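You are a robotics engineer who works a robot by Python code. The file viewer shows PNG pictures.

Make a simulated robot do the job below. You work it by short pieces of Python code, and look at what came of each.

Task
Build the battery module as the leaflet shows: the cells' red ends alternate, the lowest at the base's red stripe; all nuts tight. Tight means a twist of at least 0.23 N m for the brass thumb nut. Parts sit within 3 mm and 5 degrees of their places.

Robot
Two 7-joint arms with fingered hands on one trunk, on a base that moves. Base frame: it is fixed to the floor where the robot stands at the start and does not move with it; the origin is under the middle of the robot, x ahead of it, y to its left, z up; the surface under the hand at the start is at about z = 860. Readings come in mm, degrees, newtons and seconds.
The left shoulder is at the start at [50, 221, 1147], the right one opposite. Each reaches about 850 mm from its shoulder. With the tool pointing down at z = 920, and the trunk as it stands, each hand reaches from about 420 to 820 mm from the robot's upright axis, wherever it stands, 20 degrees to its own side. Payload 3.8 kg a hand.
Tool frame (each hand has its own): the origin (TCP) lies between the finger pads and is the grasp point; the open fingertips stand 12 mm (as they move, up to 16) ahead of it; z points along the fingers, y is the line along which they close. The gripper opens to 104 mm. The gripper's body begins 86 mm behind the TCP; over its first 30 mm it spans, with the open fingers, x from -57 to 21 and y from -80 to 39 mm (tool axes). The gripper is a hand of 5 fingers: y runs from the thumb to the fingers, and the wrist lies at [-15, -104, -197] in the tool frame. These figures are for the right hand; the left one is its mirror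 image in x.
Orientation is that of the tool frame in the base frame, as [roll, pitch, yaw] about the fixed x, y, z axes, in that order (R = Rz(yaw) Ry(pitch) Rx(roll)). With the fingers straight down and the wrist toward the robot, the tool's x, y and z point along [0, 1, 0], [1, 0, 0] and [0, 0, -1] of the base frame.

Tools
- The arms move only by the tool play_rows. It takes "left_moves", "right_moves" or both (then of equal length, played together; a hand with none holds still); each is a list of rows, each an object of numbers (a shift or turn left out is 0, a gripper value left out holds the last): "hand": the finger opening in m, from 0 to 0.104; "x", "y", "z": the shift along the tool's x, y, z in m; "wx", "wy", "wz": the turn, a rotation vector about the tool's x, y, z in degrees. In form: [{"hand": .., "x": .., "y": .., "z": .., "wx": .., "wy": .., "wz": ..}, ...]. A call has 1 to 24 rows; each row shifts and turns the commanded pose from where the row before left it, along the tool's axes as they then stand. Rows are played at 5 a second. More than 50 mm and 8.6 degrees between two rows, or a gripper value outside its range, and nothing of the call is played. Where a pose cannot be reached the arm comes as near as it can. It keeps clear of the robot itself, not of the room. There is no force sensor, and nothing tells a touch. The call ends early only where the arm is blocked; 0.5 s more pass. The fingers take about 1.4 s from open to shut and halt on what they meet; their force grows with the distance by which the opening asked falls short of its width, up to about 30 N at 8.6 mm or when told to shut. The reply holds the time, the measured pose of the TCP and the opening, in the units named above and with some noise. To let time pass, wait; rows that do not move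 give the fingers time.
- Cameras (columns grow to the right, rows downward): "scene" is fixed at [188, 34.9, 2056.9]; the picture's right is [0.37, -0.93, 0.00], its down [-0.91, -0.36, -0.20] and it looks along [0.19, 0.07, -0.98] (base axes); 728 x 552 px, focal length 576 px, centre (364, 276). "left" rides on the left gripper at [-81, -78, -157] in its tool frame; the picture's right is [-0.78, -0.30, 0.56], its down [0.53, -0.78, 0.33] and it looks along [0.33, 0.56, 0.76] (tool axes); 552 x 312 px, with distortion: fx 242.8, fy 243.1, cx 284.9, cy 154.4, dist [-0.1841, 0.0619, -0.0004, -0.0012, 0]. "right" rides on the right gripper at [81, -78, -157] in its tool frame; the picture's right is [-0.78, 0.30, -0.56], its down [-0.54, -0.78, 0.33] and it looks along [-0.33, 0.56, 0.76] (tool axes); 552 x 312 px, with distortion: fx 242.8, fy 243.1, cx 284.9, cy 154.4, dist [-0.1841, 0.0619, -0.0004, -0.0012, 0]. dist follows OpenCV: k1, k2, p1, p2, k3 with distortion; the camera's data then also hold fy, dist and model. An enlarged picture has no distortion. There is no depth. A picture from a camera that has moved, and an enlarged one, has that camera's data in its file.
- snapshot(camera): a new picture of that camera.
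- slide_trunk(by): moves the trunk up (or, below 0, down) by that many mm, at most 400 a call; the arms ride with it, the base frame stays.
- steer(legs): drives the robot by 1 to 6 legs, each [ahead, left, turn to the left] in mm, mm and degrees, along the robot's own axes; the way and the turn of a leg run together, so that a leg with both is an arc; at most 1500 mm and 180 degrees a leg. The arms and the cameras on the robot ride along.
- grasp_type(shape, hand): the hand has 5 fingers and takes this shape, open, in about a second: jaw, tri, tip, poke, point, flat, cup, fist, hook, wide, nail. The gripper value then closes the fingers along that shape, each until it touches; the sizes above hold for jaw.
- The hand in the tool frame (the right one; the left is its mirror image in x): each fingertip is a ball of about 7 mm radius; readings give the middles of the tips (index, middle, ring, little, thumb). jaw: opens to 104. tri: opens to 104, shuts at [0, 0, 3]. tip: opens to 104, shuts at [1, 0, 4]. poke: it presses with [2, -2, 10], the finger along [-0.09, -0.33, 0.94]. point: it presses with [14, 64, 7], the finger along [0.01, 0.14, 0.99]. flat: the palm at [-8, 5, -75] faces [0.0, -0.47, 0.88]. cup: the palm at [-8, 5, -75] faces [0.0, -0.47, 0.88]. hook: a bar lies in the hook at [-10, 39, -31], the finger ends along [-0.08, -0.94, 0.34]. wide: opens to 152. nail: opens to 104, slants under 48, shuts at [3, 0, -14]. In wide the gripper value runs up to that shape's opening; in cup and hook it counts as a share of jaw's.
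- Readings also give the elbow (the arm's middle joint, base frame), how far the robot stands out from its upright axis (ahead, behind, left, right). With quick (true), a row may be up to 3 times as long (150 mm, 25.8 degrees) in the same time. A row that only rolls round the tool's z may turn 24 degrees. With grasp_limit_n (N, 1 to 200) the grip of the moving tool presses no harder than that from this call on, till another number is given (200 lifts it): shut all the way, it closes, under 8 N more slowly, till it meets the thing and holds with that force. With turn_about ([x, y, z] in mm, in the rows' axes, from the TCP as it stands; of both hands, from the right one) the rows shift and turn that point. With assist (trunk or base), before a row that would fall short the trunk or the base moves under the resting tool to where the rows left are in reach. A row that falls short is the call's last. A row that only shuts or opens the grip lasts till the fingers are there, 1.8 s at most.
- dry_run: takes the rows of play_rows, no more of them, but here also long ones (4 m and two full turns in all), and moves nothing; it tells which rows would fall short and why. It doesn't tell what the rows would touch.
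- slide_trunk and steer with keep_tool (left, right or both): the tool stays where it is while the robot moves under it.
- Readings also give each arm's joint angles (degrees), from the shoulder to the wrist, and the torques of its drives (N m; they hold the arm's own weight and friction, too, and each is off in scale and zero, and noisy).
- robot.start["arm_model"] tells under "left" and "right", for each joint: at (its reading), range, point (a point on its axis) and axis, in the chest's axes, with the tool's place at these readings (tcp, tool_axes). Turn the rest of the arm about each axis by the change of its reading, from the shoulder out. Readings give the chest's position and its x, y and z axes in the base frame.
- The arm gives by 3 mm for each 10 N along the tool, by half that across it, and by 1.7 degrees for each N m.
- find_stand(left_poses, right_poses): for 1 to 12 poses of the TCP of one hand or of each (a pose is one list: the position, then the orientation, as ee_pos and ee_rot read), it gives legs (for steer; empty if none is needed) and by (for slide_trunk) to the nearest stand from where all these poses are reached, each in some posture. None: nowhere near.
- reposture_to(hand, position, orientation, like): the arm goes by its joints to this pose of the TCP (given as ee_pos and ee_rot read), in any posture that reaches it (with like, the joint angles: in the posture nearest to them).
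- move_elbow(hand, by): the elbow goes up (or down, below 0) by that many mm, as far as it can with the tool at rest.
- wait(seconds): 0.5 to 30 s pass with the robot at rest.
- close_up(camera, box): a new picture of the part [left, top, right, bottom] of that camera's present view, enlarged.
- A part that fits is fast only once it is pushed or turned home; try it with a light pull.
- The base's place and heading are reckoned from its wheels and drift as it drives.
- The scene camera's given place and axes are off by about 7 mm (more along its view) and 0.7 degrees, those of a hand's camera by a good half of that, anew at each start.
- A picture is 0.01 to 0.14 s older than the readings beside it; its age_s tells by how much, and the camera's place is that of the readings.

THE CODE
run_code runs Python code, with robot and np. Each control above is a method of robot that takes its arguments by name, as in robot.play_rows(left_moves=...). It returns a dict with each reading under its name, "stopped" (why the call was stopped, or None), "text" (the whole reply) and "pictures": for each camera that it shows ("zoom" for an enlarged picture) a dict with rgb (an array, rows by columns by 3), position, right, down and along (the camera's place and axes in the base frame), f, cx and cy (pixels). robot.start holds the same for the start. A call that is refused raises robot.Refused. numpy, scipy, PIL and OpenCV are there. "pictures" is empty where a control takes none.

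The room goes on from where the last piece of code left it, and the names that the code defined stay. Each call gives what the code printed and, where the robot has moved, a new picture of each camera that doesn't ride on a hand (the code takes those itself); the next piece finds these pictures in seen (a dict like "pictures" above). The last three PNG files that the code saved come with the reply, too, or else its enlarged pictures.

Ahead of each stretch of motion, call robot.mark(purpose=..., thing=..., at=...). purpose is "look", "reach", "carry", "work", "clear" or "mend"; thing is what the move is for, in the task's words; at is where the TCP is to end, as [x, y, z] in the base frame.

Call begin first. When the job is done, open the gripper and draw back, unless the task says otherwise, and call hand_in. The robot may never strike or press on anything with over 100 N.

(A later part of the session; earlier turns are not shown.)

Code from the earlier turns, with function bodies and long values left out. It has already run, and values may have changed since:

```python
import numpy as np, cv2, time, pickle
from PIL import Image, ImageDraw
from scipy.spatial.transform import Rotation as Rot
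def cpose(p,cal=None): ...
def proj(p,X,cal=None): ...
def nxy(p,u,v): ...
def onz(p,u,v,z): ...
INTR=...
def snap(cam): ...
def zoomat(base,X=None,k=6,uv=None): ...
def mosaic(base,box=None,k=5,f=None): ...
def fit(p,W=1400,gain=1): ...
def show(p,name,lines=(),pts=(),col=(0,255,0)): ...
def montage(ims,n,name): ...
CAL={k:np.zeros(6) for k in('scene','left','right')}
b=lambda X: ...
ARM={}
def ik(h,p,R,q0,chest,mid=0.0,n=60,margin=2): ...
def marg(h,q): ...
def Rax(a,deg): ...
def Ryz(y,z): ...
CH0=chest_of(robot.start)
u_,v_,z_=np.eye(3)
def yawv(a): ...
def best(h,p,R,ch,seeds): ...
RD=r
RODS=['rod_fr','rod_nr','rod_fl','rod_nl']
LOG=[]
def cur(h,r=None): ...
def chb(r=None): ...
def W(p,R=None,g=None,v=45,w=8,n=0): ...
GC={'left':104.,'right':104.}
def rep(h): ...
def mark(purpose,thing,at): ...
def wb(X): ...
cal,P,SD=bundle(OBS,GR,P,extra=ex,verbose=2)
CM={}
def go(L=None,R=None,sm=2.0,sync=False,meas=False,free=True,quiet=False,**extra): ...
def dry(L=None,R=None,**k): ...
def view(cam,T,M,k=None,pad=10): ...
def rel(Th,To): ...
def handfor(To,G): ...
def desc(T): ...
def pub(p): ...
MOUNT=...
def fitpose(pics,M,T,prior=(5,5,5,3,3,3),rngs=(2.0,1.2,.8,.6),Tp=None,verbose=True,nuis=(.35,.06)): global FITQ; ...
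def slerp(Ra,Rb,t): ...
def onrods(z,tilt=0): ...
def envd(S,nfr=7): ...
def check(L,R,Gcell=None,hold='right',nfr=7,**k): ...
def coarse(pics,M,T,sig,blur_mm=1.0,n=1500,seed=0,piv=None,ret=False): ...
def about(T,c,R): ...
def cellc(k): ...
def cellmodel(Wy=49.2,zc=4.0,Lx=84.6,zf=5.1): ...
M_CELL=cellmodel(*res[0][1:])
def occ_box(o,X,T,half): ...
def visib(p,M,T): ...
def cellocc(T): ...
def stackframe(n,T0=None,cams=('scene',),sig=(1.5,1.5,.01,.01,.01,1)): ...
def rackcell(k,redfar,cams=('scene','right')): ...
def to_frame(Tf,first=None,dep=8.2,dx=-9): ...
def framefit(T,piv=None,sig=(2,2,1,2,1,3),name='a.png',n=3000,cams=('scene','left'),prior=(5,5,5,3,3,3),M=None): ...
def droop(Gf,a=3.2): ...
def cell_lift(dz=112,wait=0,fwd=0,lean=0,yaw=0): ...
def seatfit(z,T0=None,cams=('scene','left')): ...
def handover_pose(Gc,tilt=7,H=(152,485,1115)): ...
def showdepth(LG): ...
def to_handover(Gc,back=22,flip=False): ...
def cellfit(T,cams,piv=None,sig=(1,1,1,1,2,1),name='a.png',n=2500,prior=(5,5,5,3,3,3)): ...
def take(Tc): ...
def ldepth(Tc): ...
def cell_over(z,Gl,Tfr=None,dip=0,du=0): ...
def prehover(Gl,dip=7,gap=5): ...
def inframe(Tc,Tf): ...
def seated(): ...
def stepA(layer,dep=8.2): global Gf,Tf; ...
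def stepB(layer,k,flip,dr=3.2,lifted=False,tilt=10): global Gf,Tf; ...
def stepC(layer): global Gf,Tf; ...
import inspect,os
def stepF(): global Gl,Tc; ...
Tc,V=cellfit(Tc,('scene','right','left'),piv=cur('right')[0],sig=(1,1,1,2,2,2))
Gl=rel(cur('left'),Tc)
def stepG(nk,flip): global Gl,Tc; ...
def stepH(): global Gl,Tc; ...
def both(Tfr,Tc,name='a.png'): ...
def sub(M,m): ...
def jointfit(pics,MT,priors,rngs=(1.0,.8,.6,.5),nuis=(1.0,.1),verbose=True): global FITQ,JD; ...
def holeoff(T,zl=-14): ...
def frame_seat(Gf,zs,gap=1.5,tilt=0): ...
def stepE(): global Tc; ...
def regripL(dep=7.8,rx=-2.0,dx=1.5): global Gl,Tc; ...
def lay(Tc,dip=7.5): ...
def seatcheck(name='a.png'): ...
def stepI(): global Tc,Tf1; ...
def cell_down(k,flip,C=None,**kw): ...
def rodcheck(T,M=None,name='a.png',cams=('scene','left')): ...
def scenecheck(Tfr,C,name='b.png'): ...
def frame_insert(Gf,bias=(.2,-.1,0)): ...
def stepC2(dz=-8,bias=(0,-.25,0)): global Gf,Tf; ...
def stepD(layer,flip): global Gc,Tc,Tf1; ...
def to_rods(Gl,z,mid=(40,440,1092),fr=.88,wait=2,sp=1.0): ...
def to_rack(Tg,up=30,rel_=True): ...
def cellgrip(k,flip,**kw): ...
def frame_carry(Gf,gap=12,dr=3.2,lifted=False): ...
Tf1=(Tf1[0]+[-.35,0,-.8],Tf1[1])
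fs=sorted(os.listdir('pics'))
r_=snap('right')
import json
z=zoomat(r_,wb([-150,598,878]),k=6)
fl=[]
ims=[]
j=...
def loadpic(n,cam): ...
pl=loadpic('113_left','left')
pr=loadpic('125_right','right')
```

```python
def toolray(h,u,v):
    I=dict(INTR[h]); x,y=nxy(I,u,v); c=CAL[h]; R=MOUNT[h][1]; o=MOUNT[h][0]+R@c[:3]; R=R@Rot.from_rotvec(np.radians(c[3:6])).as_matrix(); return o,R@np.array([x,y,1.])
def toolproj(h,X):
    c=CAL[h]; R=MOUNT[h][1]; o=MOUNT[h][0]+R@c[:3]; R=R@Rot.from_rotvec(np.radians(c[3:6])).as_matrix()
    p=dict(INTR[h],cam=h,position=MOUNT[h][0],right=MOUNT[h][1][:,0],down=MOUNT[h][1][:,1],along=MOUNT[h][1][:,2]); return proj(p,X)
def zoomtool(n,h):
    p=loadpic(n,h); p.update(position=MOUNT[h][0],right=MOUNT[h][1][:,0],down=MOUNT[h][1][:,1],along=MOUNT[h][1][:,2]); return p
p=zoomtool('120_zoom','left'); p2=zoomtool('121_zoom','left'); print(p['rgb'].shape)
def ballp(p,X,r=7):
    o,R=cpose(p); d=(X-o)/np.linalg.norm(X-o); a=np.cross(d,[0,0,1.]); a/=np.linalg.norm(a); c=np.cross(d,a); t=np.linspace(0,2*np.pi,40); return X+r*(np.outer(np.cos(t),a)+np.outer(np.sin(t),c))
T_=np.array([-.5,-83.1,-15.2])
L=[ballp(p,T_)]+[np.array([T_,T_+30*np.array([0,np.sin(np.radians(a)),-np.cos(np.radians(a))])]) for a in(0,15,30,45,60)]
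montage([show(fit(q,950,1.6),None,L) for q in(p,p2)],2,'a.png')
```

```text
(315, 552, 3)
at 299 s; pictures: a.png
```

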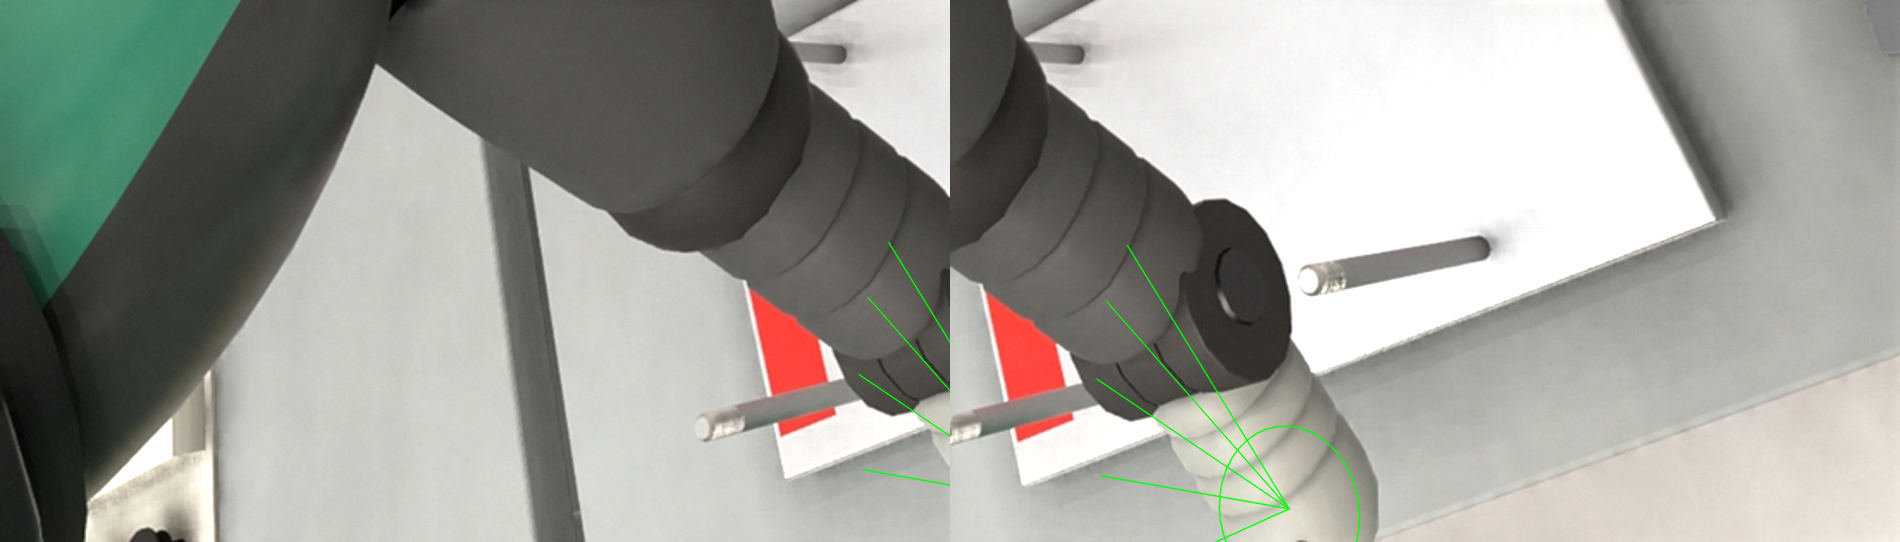

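```python
print({k:v for k,v in RD.items() if not k.endswith('_cam') and k not in('text',)})
print(chb()); print(ARM['right']['pt'],ARM['right']['ax'],ARM['right']['tcp'],ARM['right']['R'],ARM['right']['q0'],ARM['left']['lim'].tolist())
for r in LOG[:3]: print(r['t'],r['chest position'],r['chest axes'])
print(robot.start['text'] if 'text' in robot.start else '')
```

```text
{'stopped': None, 't': 299.3, 'left_ee_pos': [509.5, 51.3, 1111.6], 'left_ee_rot': [85.4, 6.4, 113.0], 'left_gripper_width': 98.4, 'left_shape': 'wide', 'left_fingertips': [[-6.1, 56.6, 4.0], [10.8, 55.0, 3.6], [27.5, 54.1, 0.2], [42.8, 51.0, -15.9], [-1.6, -58.3, 2.4]], 'left_joint angles': [26.8, 13.9, -55.1, 88.2, -107.8, -65.2, 119.6], 'left_joint torques': [12.6, -2.1, 3.75, 5.44, -0.55, -0.14, 0.03], 'left_elbow': [41.9, 128.9, 1006.1], 'right_ee_pos': [518.0, 25.1, 1155.9], 'right_ee_rot': [175.8, -12.1, 123.8], 'right_gripper_width': 3.9, 'right_shape': 'jaw', 'right_fingertips': [[6.7, 10.6, 3.9], [-11.4, 10.4, 3.3], [-26.8, 8.9, -1.3], [-42.3, 8.0, -13.4], [0.3, -8.5, 2.9]], 'right_joint angles': [89.1, 33.7, -74.1, 97.5, 62.4, -70.7, 58.0], 'right_joint torques': [15.55, 0.02, 9.84, 0.18, -0.29, 1.39, -0.05], 'right_elbow': [396.5, -402.5, 1257.6], "left joints allow a turn about the tool's z of": [70.0, -70.0], 'trunk travel left (down, up)': [-336.0, 120.0], 'robot x, y, heading': [2.9, -181.7, 22.6], 'stands out': [609.0, 361.0, 353.0, 432.0], 'chest position': [-17.5, -186.3, 1265.0], 'chest axes': [[0.9213, 0.3868, -0.0405], [-0.3871, 0.922, 0.0], [0.0373, 0.0156, 0.9992]]}
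(array([ 164.53,  -89.13, 1265.  ]), array([[ 0.01, -1.  ,  0.  ],
       [ 1.  ,  0.01,  0.04],
       [-0.04,  0.  ,  1.  ]]))
[[  39.7 -152.1    0.2]
 [  39.7 -221.2    0.2]
 [ 105.4 -279.     4.1]
 [ 273.  -396.4   32.1]
 [ 292.1 -310.1   96. ]
 [ 276.8 -116.2  205.1]
 [ 315.7 -116.2  166.2]] [[ 0.   -1.    0.  ]
 [ 0.06  0.   -1.  ]
 [ 0.75 -0.66  0.04]
 [-0.45 -0.46  0.76]
 [-0.07  0.87  0.49]
 [-0.67  0.32 -0.67]
 [ 0.71  0.   -0.71]] [ 407.9 -101.1   24.4] [[-0.    0.99  0.14]
 [ 1.    0.    0.  ]
 [ 0.    0.14 -0.99]] [  93.33   41.3   -51.87  127.16 -110.96  113.17 -108.91] [[-66.0, 170.0], [-23.0, 147.0], [-147.0, 147.0], [2.0, 144.0], [-164.0, 164.0], [-115.0, 115.0], [-172.0, 172.0]]
4.3 [-17.5, -187.4, 1264.5] [[0.9213, 0.3868, -0.0401], [-0.3871, 0.922, -0.0003], [0.0368, 0.0158, 0.9992]]
5.2 [-17.6, -187.6, 1264.5] [[0.9213, 0.3868, -0.0399], [-0.3871, 0.922, 0.0], [0.0368, 0.0154, 0.9992]]
10.0 [-17.8, -186.7, 1265.4] [[0.9213, 0.3868, -0.0403], [-0.3871, 0.922, 0.0], [0.0372, 0.0156, 0.9992]]
t: 0.0
left_ee_pos: [429.1, 274.1, 1123.6]
left_ee_rot: [179.9, 0.1, 90.1]
left_gripper_width: 103.6
left_shape: jaw
left_fingertips: [[-5.6, 57.8, 3.9], [11.0, 59.4, 4.4], [28.1, 59.8, -0.3], [43.0, 57.1, -19.0], [0.5, -58.3, 1.9]]
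left_joint angles: [61.6, 59.2, -12.1, 126.9, 69.1, -112.2, 40.6]
left_joint torques: [10.99, 4.49, 5.12, -0.47, -0.51, 0.66, -0.03]
left_elbow: [194.4, 469.2, 1076.0]
right_ee_pos: [418.2, -100.7, 1118.7]
right_ee_rot: [-179.9, -0.1, 90.0]
right_gripper_width: 103.6
right_shape: jaw
right_fingertips: [[6.0, 57.3, 3.5], [-10.8, 58.9, 4.9], [-28.4, 58.7, 0.3], [-42.8, 57.1, -18.8], [-1.0, -58.7, 1.9]]
right_joint angles: [93.3, 41.3, -51.9, 127.2, -111.0, 113.2, -108.9]
right_joint torques: [10.38, 0.82, 6.04, -1.87, -0.61, -0.21, -0.2]
right_elbow: [282.6, -395.2, 1148.5]
trunk travel left (down, up): [-225.0, 231.0]
robot x, y, heading: [-1.1, -0.1, -0.0]
stands out: [505.0, 316.0, 549.0, 466.0]
chest position: [10.9, -0.3, 1152.1]
chest axes: [[0.99, 0.0, -0.1411], [0.0, 1.0, 0.0], [0.1411, 0.0, 0.99]]
at 299 s; pictures: none, as the robot has not moved
```

```python
s=snap('scene')
for zz in(150,250,350): print(zz,[b(onz(s,u,v,zz)).round(0).tolist() for u,v in((405,404),(312,440),(497,440))])
print([b(onz(s,u,v,862)).round(0).tolist() for u,v in((70,373),(400,366),(680,360))])
z=mosaic(s,[60,350,520,470],k=4); Image.fromarray(fit(z,1900,1.3)['rgb']).save('a.png')
montage([fit(loadpic(n,c),950,1.3)['rgb'] for n,c in(('000_left','left'),('000_right','right'))],2,'b.png')
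print(CH0)
```

```text
150 [[175.0, 159.0, 150.0], [-128.0, 57.0, 150.0], [463.0, 37.0, 150.0]]
250 [[167.0, 160.0, 250.0], [-119.0, 63.0, 250.0], [441.0, 45.0, 250.0]]
350 [[160.0, 162.0, 350.0], [-110.0, 70.0, 350.0], [419.0, 53.0, 350.0]]
[[-559.0, 254.0, 862.0], [117.0, 246.0, 862.0], [695.0, 239.0, 862.0]]
(array([  10.9,   -0.3, 1152.1]), array([[ 0.99,  0.  ,  0.14],
       [ 0.  ,  1.  ,  0.  ],
       [-0.14,  0.  ,  0.99]]))
at 299 s; pictures: a.png, b.png
```

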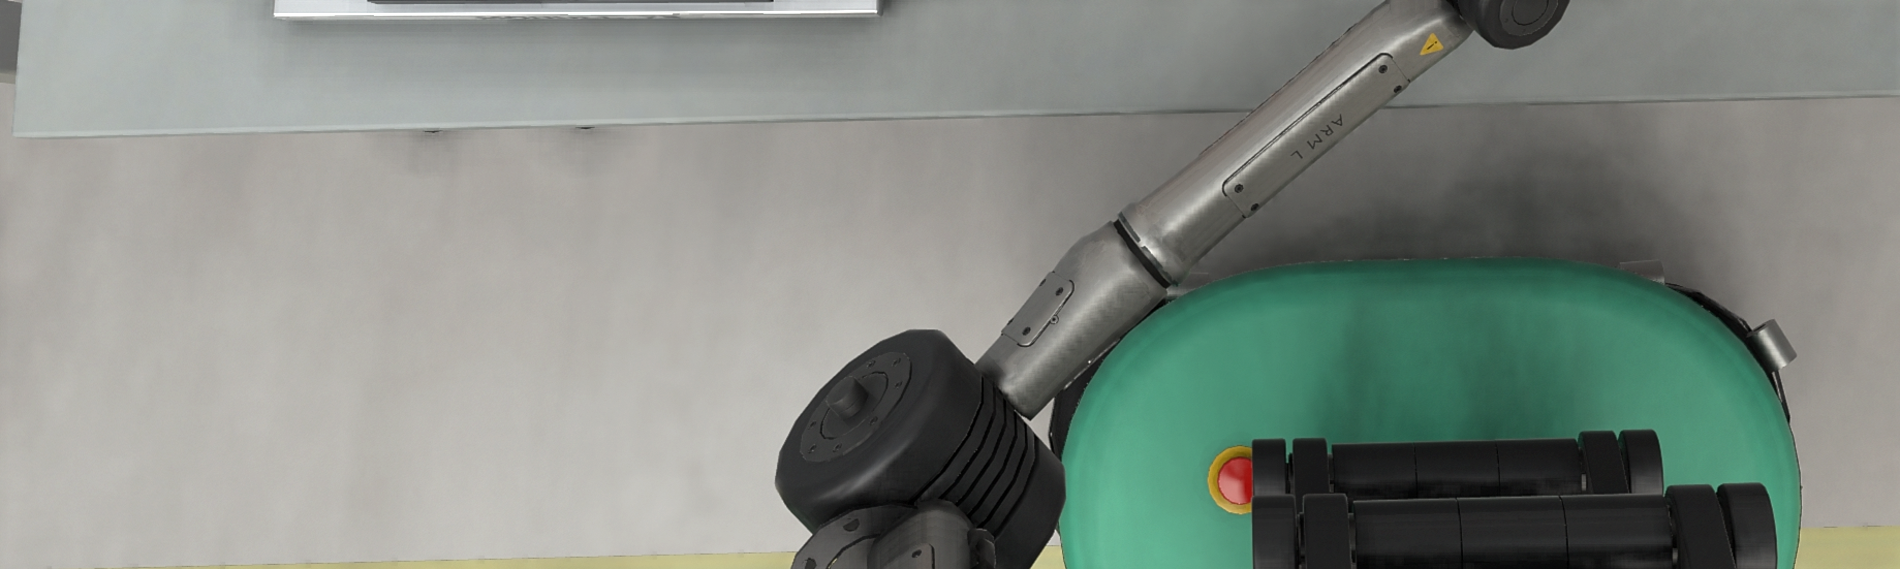

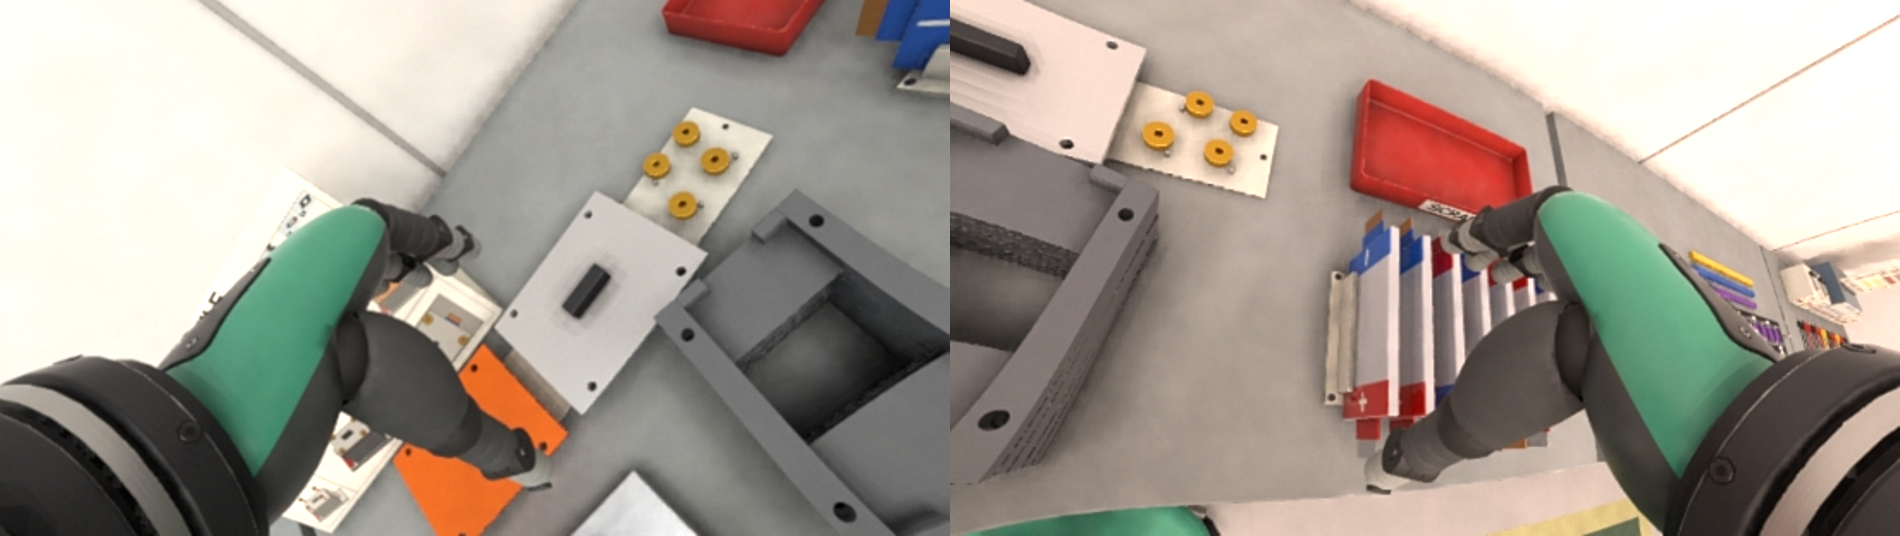

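```python
CHN=chb(); AX0=b(np.array([2.9,-181.7,0]))
def chest2(u0,v0,dl=0,dz=0):
    Rz=Rax(z_,dl+.48); return np.array([u0,v0,0])+Rz@(CHN[0]-AX0)+[0,0,dz],Rz@CHN[1]
TIPW={'right':np.array([-10.9,82.2,-14.5]),'left':np.array([10.9,82.2,-14.5])}
def sidepose(h,Tp,roll=60,gap=0,dep=9,yaw=0):
    s=1 if h=='right' else -1; ex=Tp[1][:,0]*np.sign(Tp[1][0,0])*s; up=Tp[1][:,2]*np.sign(Tp[1][2,2]); a=np.radians(roll)
    R=Ryz(ex*np.cos(a)-up*np.sin(a),-up*np.cos(a)-ex*np.sin(a))
    c=Tp[0]+ex*(98+7+gap)-up*dep
    return c-R@TIPW[h],R
TO0=(np.array([-253.3,598.4,885.6]),Rax(z_,-.55))
rg=np.random.default_rng(0)
def seeds(h,n=10): L=ARM[h]['lim']; return [rg.uniform(L[:,0]*.7+L[:,1]*.3,L[:,0]*.3+L[:,1]*.7)*[1,1,1,1,2,2,2] for _ in range(n)]
def allsol(h,p,R,ch,n=14):
    out=[]
    for s in seeds(h,n):
        q,e=ik(h,np.array(p,float),R,np.clip(s,ARM[h]['lim'][:,0]+5,ARM[h]['lim'][:,1]-5),ch,mid=1,n=70)
        if e<1 and not any(np.abs(q[4:]-o[4:]).max()<40 for o in out): out.append(q)
    return sorted(out,key=lambda q:-marg(h,q))
for v0,dz in((-66,0),(-15,0),(-15,80)):
    ch=chest2(-250,v0,0,dz); print('stand',v0,dz)
    for h in('left','right'):
        for nm,Tp in(('pick',TO0),('hover',onrods(1025))):
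            print(h,nm,[(q.round(0).tolist(),round(marg(h,q))) for q in allsol(h,*sidepose(h,Tp),ch)])
```

```text
stand -66 0
left pick []
left hover [([70.0, 50.0, -62.0, 104.0, -86.0, 86.0, -41.0], 29), ([70.0, 50.0, -62.0, 104.0, 94.0, -86.0, 139.0], 29), ([-49.0, 138.0, 42.0, 104.0, -44.0, 52.0, -58.0], 9)]
right pick []
right hover [([77.0, 42.0, -71.0, 104.0, -88.0, 81.0, -29.0], 34), ([74.0, 42.0, -67.0, 104.0, 90.0, -83.0, 151.0], 21)]
stand -15 0
left pick [([73.0, 12.0, -69.0, 35.0, -92.0, 77.0, -74.0], 33), ([67.0, 8.0, -47.0, 35.0, 67.0, -83.0, 104.0], 31), ([61.0, -7.0, 6.0, 35.0, 14.0, -92.0, 93.0], 16), ([89.0, -21.0, 121.0, 35.0, -92.0, -75.0, 72.0], 2), ([70.0, -21.0, 59.0, 35.0, 142.0, 89.0, -101.0], 2)]
left hover [([74.0, 58.0, -68.0, 116.0, -82.0, 81.0, -36.0], 28), ([57.0, 52.0, -48.0, 116.0, 90.0, -91.0, 145.0], 24), ([-45.0, 131.0, 42.0, 116.0, 128.0, -51.0, 130.0], 16)]
right pick [([70.0, 13.0, -62.0, 38.0, -99.0, 78.0, -72.0], 36), ([66.0, 11.0, -48.0, 38.0, 68.0, -82.0, 107.0], 33), ([59.0, -8.0, 9.0, 38.0, 11.0, -94.0, 93.0], 15), ([92.0, -21.0, 128.0, 38.0, 82.0, 73.0, -108.0], 2)]
right hover [([82.0, 49.0, -77.0, 117.0, -86.0, 76.0, -22.0], 27), ([64.0, 44.0, -58.0, 117.0, 86.0, -88.0, 158.0], 14), ([-49.0, 141.0, 48.0, 117.0, 125.0, -45.0, 145.0], 6)]
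stand -15 80
left pick []
left hover [([80.0, 59.0, -89.0, 115.0, 95.0, -66.0, 140.0], 29), ([52.0, 55.0, -57.0, 115.0, -96.0, 80.0, -40.0], 29)]
right pick []
right hover [([60.0, 46.0, -67.0, 115.0, -100.0, 77.0, -26.0], 29), ([46.0, 40.0, -51.0, 115.0, 72.0, -88.0, 151.0], 21), ([-58.0, 145.0, 43.0, 115.0, 118.0, -35.0, 146.0], 2)]
at 299 s; pictures: none, as the robot has not moved
```

```python
def yawrange(h,p,ch,q0,y0=90,step=8,mm=4,rng=260):
    q,e=ik(h,p,Ryz(yawv(y0),-z_),q0,ch,mid=1,n=70)
    if e>1: return None
    out=[]
    for sg in(1,-1):
        qq=q.copy(); a=y0
        while abs(a-y0)<rng:
            q2,e=ik(h,p,Ryz(yawv(a+sg*step),-z_),qq,ch,n=25,margin=mm)
            if e>.5 or np.abs(q2-qq).max()>22: break
            qq=q2; a+=sg*step
        out.append((a,qq.round(0).astype(int).tolist()))
    return out
qR=np.array([66,40,-55,95,68,-82,50.]); qL=np.array([30,50,-15,90,66,-75,10.])
for u0 in(-280,-220):
  for dz in(0,100):
    ch=chest2(u0,-15,0,dz); print('stand',u0,dz)
    for n in RODS:
        p=np.r_[b(P[n])[:2],1012]; print(' ',n,'R',yawrange('right',p,ch,qR),'L',[x[0] for x in yawrange('left',p,ch,qL) or []])
    print('  nuts',[[(y,round(best('right',np.r_[b(P[n])[:2],873],Ryz(yawv(y),-z_),ch,[qR])[0])) for y in(45,90,135)] for n in('n2','n3')])
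```

```text
stand -280 0
  rod_fr R [(306, [99, 6, -112, 61, 116, -111, -164]), (-22, [118, -4, -138, 74, 127, -93, 167])] L [186, -86]
  rod_nr R None L [170, -166]
  rod_fl R [(258, [85, -15, -85, 23, 111, -109, -125]), (2, [96, -17, -108, 52, 90, -111, 154])] L [202, -126]
  rod_nl R [(338, [99, -12, -106, 75, 111, -111, -163]), (18, [113, -14, -114, 90, 104, -99, 168])] L []
  nuts [[(45, 43), (90, 36), (135, -1)], [(45, 47), (90, 70), (135, 41)]]
stand -280 100
  rod_fr R [(306, [80, 5, -99, 53, 95, -111, -166]), (-6, [80, 10, -100, 75, 71, -111, 163])] L [138, -70]
  rod_nr R [(346, [82, 15, -106, 100, 85, -110, -168]), (66, [42, 34, -78, 129, 10, -111, 100])] L [130, -158]
  rod_fl R [(242, [75, -12, -84, 25, 108, -95, -117]), (10, [74, -16, -94, 49, 55, -111, 145])] L [154, -126]
  rod_nl R [(338, [84, -14, -109, 67, 98, -107, -165]), (18, [81, -10, -106, 84, 73, -111, 168])] L [154, -158]
  nuts [[(45, -1), (90, -1), (135, -1)], [(45, 52), (90, 51), (135, -1)]]
stand -220 0
  rod_fr R [(306, [99, -7, -117, 48, 123, -111, -165]), (-22, [113, -13, -134, 62, 128, -99, 168])] L [194, -126]
  rod_nr R [(346, [99, 5, -105, 96, 104, -111, -166]), (26, [100, 8, -104, 111, 83, -111, 166])] L [154, -166]
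  rod_fl R [(234, [84, -16, -80, 26, 111, -96, -101]), (34, [86, -19, -93, 58, 57, -111, 128])] L [194, -126]
  rod_nl R [(298, [88, -19, -96, 52, 116, -111, -134]), (34, [97, -17, -102, 83, 81, -111, 154])] L []
  nuts [[(45, 51), (90, 50), (135, -1)], [(45, 41), (90, 66), (135, 53)]]
stand -220 100
  rod_fr R [(298, [79, -9, -98, 34, 98, -111, -163]), (-14, [80, -4, -101, 58, 78, -111, 168])] L [146, -118]
  rod_nr R [(346, [85, 3, -108, 89, 91, -107, -167]), (26, [82, 7, -107, 105, 65, -111, 165])] L [146, -166]
  rod_fl R [(226, [74, -19, -80, 18, 107, -86, -104]), (42, [61, -18, -78, 56, 20, -107, 114])] L [170, -118]
  rod_nl R [(282, [77, -17, -99, 46, 112, -99, -127]), (34, [77, -18, -104, 76, 61, -111, 152])] L [162, -158]
  nuts [[(45, 18), (90, -1), (135, -1)], [(45, 54), (90, 59), (135, 24)]]
at 299 s; pictures: none, as the robot has not moved
```

```python
NEWST=np.array([-260,-15,0.]); SHIFT=NEWST-AX0; print(SHIFT)
def RPARK():
    p0,R0_=CM['right']; p,R=sidepose('right',TO0,gap=4); p=p-SHIFT+[0,-25,135]
    return [W(None,g=24,n=.01),W(None,n=2),W(p0+[0,0,38],v=15),W(p0+[55,15,45],slerp(R0_,R,.15),24,v=20,w=6),W(p+[25,0,25],slerp(R0_,R,.9),90,v=22,w=7),W(p,R,104,v=14,w=5)]
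GC['right']=24
check(to_rods(Gl,1040),RPARK(),Gl,'left',nfr=0); dry(to_rods(Gl,1040),RPARK()); print(RPARK()[-1]['p'])
```

```text
[-428.29   53.56    0.  ]
left rows 24 [  6.  46.  26. 105.  57. -85.  -5.] marg 16.0 minj6 48.0 step 17.0 e 0.0
right rows 24 [ 80.  26. -65.  60.  90. -88. 122.] marg 25.0 minj6 71.0 step 5.0 e 0.0
{'hands': (8, 0), 'l_rods': (50, 22), 'cell_other': (3, 2), 'c_rods': (29, 23)}
rows 24 ['every row is in reach']
[ 230.44  530.21 1075.54]
at 299 s; pictures: scene
```

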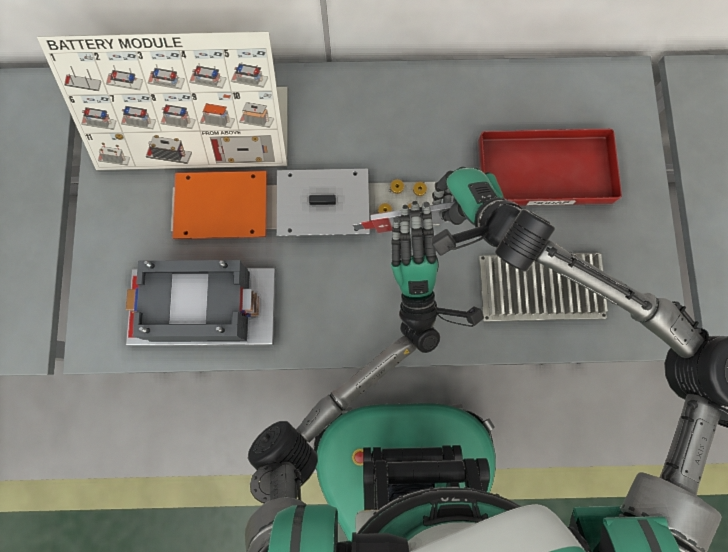

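```python
stepG(None,False)
```

```text
left rows 24 [  6.  46.  26. 105.  57. -85.  -5.] marg 16.0 minj6 48.0 step 17.0 e 0.0
right rows 24 [ 80.  26. -65.  60.  90. -88. 122.] marg 25.0 minj6 71.0 step 5.0 e 0.0
{'hands': (8, 0), 'l_rods': (50, 22), 'cell_other': (3, 2), 'c_rods': (29, 23)}
left rows 24 t 306.2 at [-290.6  381.3 1037.5] err [-0.25 -0.58  0.19] [ 0.31 -0.04 -0.07] m-c [-0.2 -0.5  0.2] g 101.1 q [5, 46, 26, 106, 58, -85, -5]
right rows 24 t 306.2 at [ 231.2  531.4 1073.7] err [ 0.8   1.16 -1.86] [-0.06  0.11 -0.07] m-c [ 0.7  0.9 -1.6] g 96.8 q [79, 25, -64, 60, 89, -88, 122]
fit [('scene', 121, 'in 1.00'), ('left', 115, 'in 0.90')] sd [0.09 0.1  0.32 0.17 0.09 0.05] dk [[-0.33, -0.23, -0.02, 0.0, -0.0, 0.01]]
p [-291.5   381.08 1034.75] rpy [179.83  -4.7  178.13]
L [[-8.1, 55.5, -1.8], [8.8, 53.1, 2.9], [26.1, 53.8, 1.1], [43.4, 51.0, -10.0], [-1.0, -58.5, 0.2]] [ 3.2  7.9  6.1 -5.   5.2]
[ 1.13 -0.35  2.63] [ 1.11 10.22 -0.8 ] [[-82.6, -49.6, 44.1], [-82.0, 50.4, 43.8], [86.8, -50.5, 58.0], [87.4, 49.5, 57.7]]
at 309 s; pictures: scene, a.png
```

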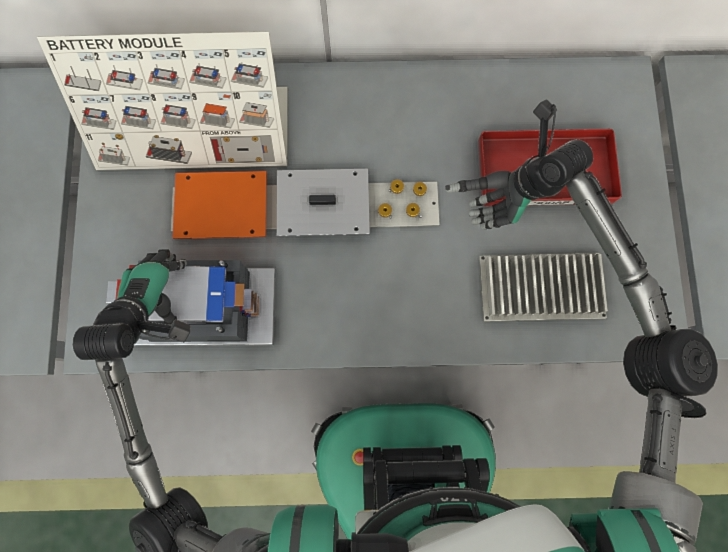

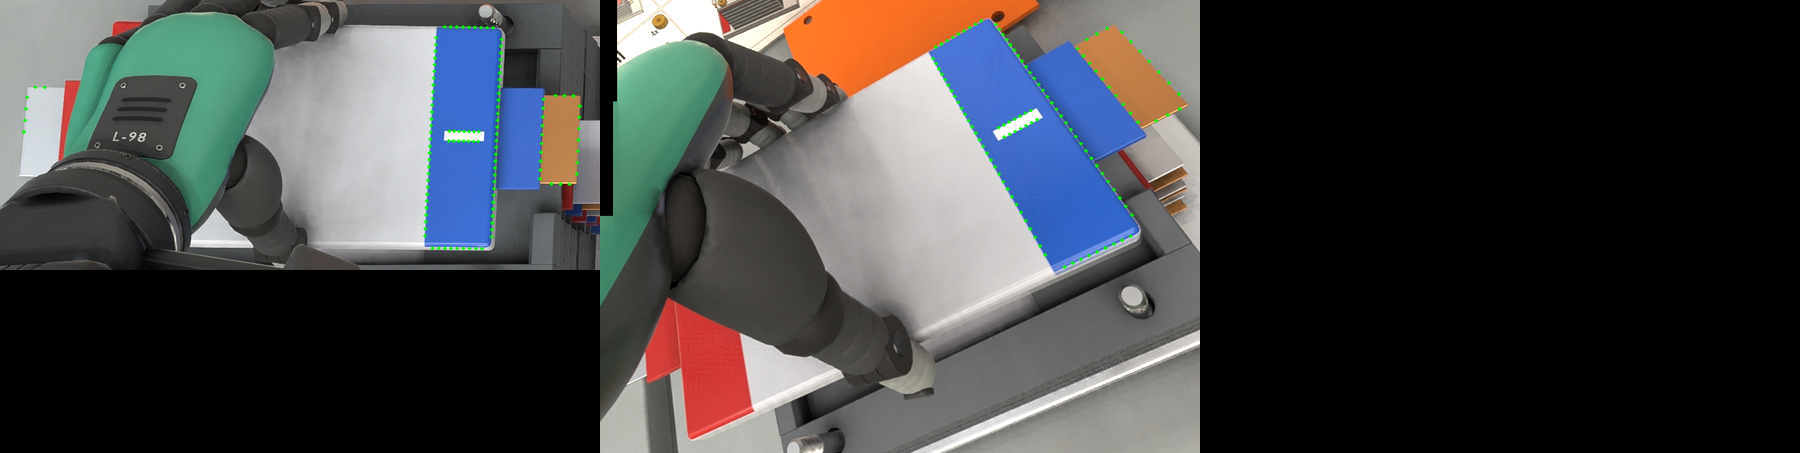

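```python
def prehover(Gl,dip=7,gap=5):
    ZF=Tf1[0][2]; zc=ZF+gap+5+85*np.sin(np.radians(dip))
    Tb=handfor(cell_over(zc,Gl,dip=dip,du=.5),Gl); p0,R0_=CM['left']
    return [W(Tb[0]+[0,0,10],Tb[1],v=16),W(*Tb,v=10)]
stepH()
```

```text
left rows 5 t 310.4 at [-286.7  381.9 1001.8] err [ 1.26  0.64 -0.12] [0.07 0.15 0.12] m-c [ 1.1  0.6 -0.1] g 101.1 q [1, 44, 24, 107, 53, -80, -6]
fit [('scene', 131, 'in 1.00'), ('left', 115, 'in 0.87')] sd [0.08 0.09 0.3  0.18 0.09 0.05] dk [[2.2, 0.42, -0.21, 0.01, 0.02, 0.06]]
p [-289.32  379.38  999.1 ] rpy [-179.83   -8.76  178.66]
L [[-9.6, 56.0, -2.1], [6.6, 55.3, 3.1], [24.2, 55.5, 2.2], [42.1, 53.3, -9.2], [-2.2, -56.1, -0.4]] [ 2.9  8.1  7.2 -4.2  4.6]
[ 2.61 -2.64  2.49] [ 1.35 11.83 -0.84] [[-83.3, -48.7, 2.2], [-83.7, 51.3, 2.5], [84.8, -48.1, 28.1], [84.3, 51.9, 28.4]]
at 313 s; pictures: scene, a.png
```

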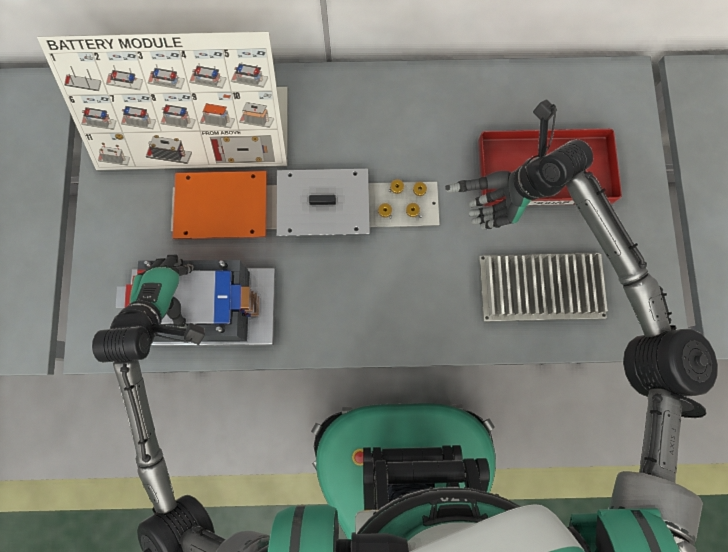

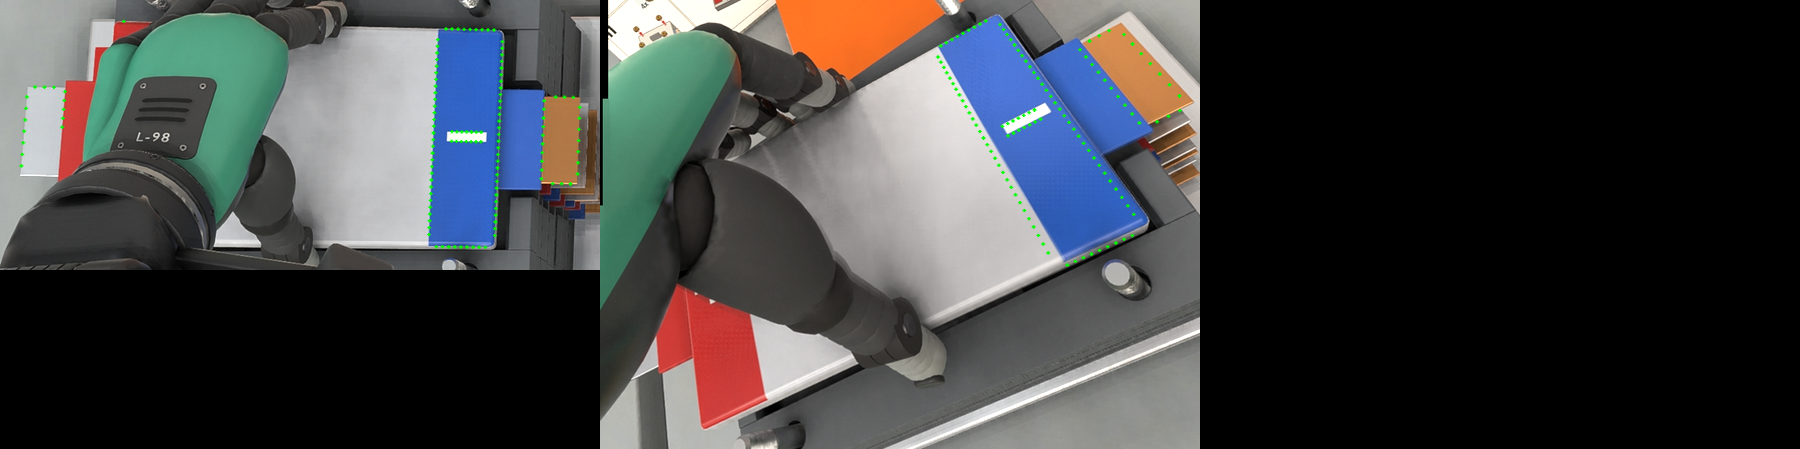

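```python
V=[view(c,Tc,M_CELL) for c in('scene','left')]
Tc=fitpose(V,M_CELL,Tc,(5,5,5,3,3,3),rngs=(2,1.2,.8,.6)); Gl=rel(cur('left'),Tc); print(desc(Tc),ldepth(Tc),inframe(Tc,Tf1))
C=np.array(inframe(Tc,Tf1)); assert min(FITQ)>.7 and C[:,2].min()>.3 and ldepth(Tc)[4]>1
_lay=lay
def lay(Tc): return _lay(Tc,dip=8.5)
stepI()
```

```text
fit [('scene', 129, 'in 1.00'), ('left', 115, 'in 0.80')] sd [0.1  0.12 0.35 0.2  0.1  0.06] dk [[2.05, 1.27, 0.05, 0.02, -0.0, 0.13]]
p [-288.78  379.22 1000.45] rpy [-179.9    -7.02  178.37] [ 4.7  9.4  8.  -4.   5.9] [[-84.6, -48.1, 6.1], [-84.5, 51.9, 6.3], [84.2, -48.4, 26.9], [84.3, 51.6, 27.1]]
low end -6.3 move [  0.4   1.7 -10.4] [0.1 1.5 0.1] via [ 0.4  1.7 -2.1]
left rows 11 t 321.8 at [-287.6  384.   991.4] err [-1.32  0.39  0.05] [-0.06 -0.16  0.03] m-c [-0.2  1.  -0.1] g 107.2 q [1, 43, 23, 106, 52, -79, -6]
joint [('scene', 0, 99, '1.00'), ('scene', 1, 120, '0.96'), ('left', 0, 127, '0.88'), ('left', 1, 125, '0.78')] cost 31.0 dk [[1.13, -0.39, 0.17, -0.04, 0.0, 0.06]]
p [-289.57  381.25  978.94] rpy [ -0.02   0.02 178.38] p [-289.41  381.89  970.21] rpy [-179.62   -0.57  178.56] [[-84.9, -50.9, -15.0], [-85.2, 49.1, -14.2], [85.1, -50.3, -13.2], [84.8, 49.6, -12.5]]
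joint [('scene', 0, 99, '1.00'), ('scene', 1, 120, '0.97'), ('left', 0, 127, '0.86'), ('left', 1, 122, '0.93')] cost 70.9 dk [[0.7, 1.05, -1.18, -0.17, -0.07, 0.09]]
p [-289.58  381.25  978.6 ] rpy [ -0.01   0.02 178.41] p [-288.05  381.52  974.82] rpy [179.01   0.18 178.24] [[-86.7, -50.1, -7.7], [-86.4, 49.9, -9.4], [83.3, -50.7, -8.2], [83.6, 49.3, -9.9]]
Traceback (most recent call last):
  File "code173", line 6, in <module>
    stepI()
    ~~~~~^^
  File "code125", line 5, in stepI
    assert C[:,2].max()<-9.5 and mq>.7; TCS.append(Tc); Tf1=T; print('cells',len(TCS))
           ^^^^^^^^^^^^^^^^^^^^^^^^^^^
AssertionError
at 325 s; pictures: scene, a.png
```

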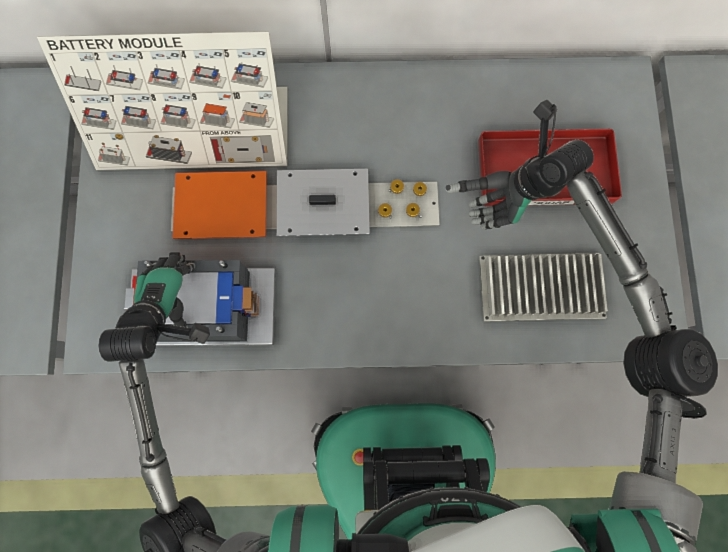

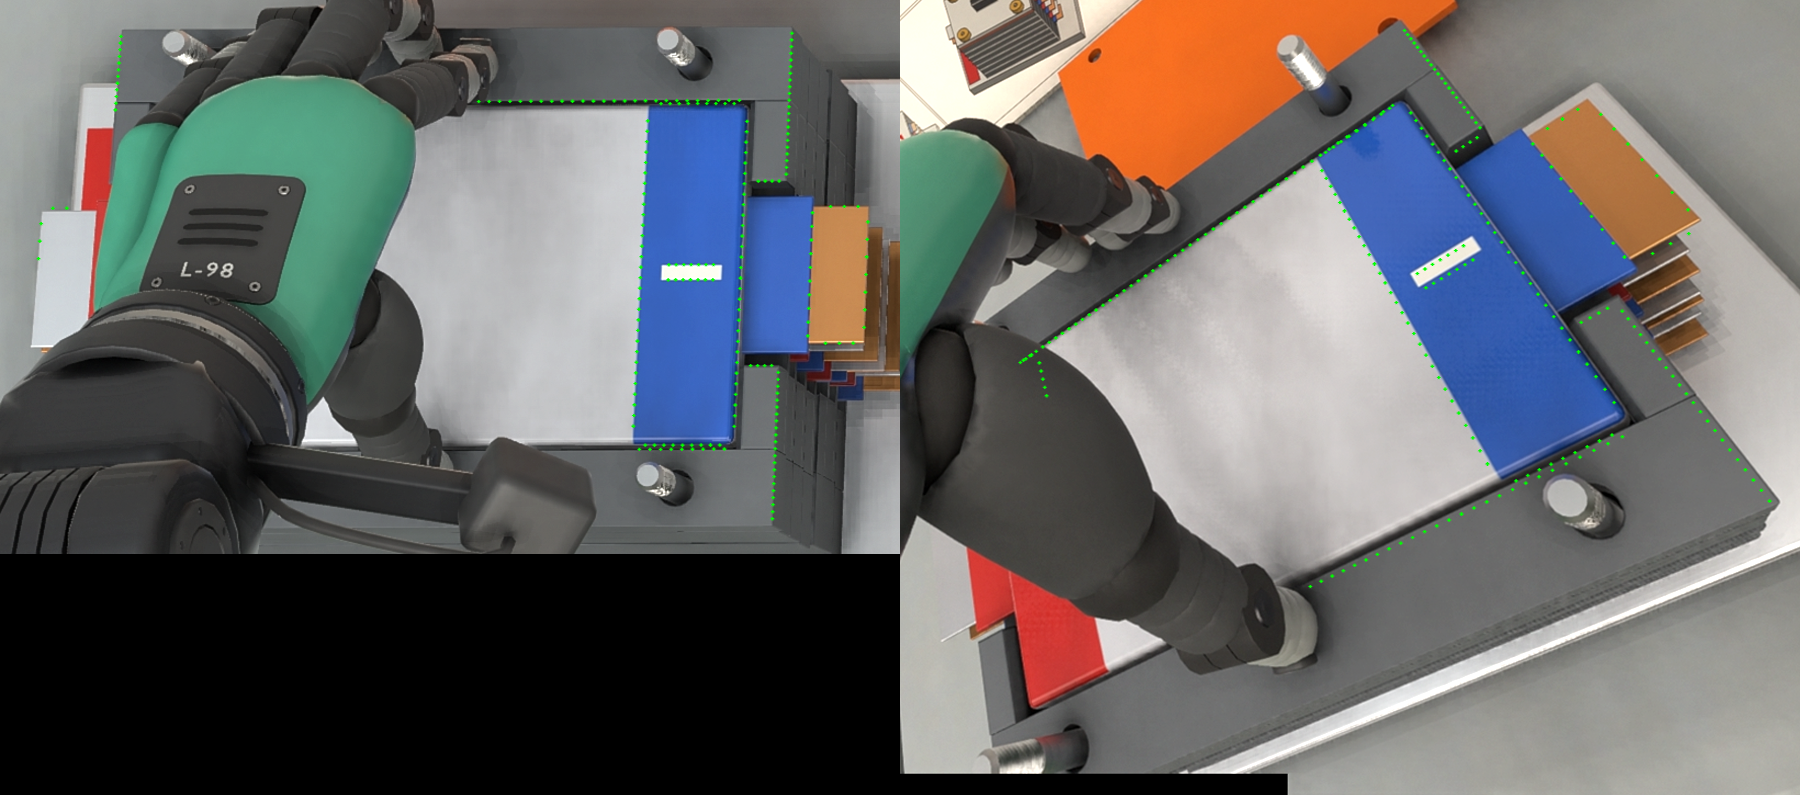

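```python
p0,R0_=CM['left']; pu=p0+[0,25,75]
mark('clear','seventh cell',pu)
go([W(p0+[0,0,22],g=110,v=14),W(pu,Ryz(R0_[:,1],-z_),g=152,v=22,w=4)])
print(RD['robot x, y, heading'],RD['chest position'],RD['right_fingertips'],RD['right_gripper_width'],RD['left_fingertips'])
T_,C_,mq=seatcheck()
```

```text
left rows 7 t 327.1 at [-287.9  405.9 1064.9] err [-0.48 -2.17 -1.61] [0.12 0.06 0.09] m-c [-0.4 -1.9 -1.4] g 150.5 q [15, 51, 16, 104, 54, -86, -1]
[2.9, -181.7, 22.6] [-18.1, -186.3, 1265.0] [[5.5, 58.5, 3.7], [-11.1, 59.0, 4.3], [-28.3, 59.6, 0.1], [-42.5, 53.9, -18.1], [0.1, -59.3, 2.4]] 96.8 [[-6.0, 81.8, -14.1], [11.1, 83.5, -13.4], [28.0, 82.9, -17.2], [44.3, 75.8, -34.8], [0.1, -82.5, -14.7]]
joint [('scene', 0, 122, '1.00'), ('scene', 1, 119, '0.97'), ('left', 0, 151, '0.72'), ('left', 1, 163, '0.87')] cost 45.5 dk [[-0.24, -0.2, 0.94, 0.01, -0.01, -0.01]]
p [-289.5   381.07  979.46] rpy [ -0.01   0.   178.43] p [-288.66  381.18  973.2 ] rpy [-179.3    -0.52  178.66] [[-85.6, -50.4, -12.7], [-86.0, 49.6, -11.4], [84.4, -49.7, -11.1], [84.0, 50.3, -9.9]]
joint [('scene', 0, 122, '1.00'), ('scene', 1, 118, '0.83'), ('left', 0, 145, '0.94'), ('left', 1, 156, '0.60')] cost 84.7 dk [[-0.08, -1.15, -1.82, -0.07, -0.02, -0.02]]
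p [-289.56  381.2   978.93] rpy [ -0.01   0.01 178.4 ] p [-288.3   382.31  975.92] rpy [179.96  -1.34 178.59] [[-85.9, -51.4, -10.0], [-86.3, 48.6, -10.0], [84.0, -50.9, -6.0], [83.7, 49.1, -6.0]]
at 330 s; pictures: scene, a.png
```

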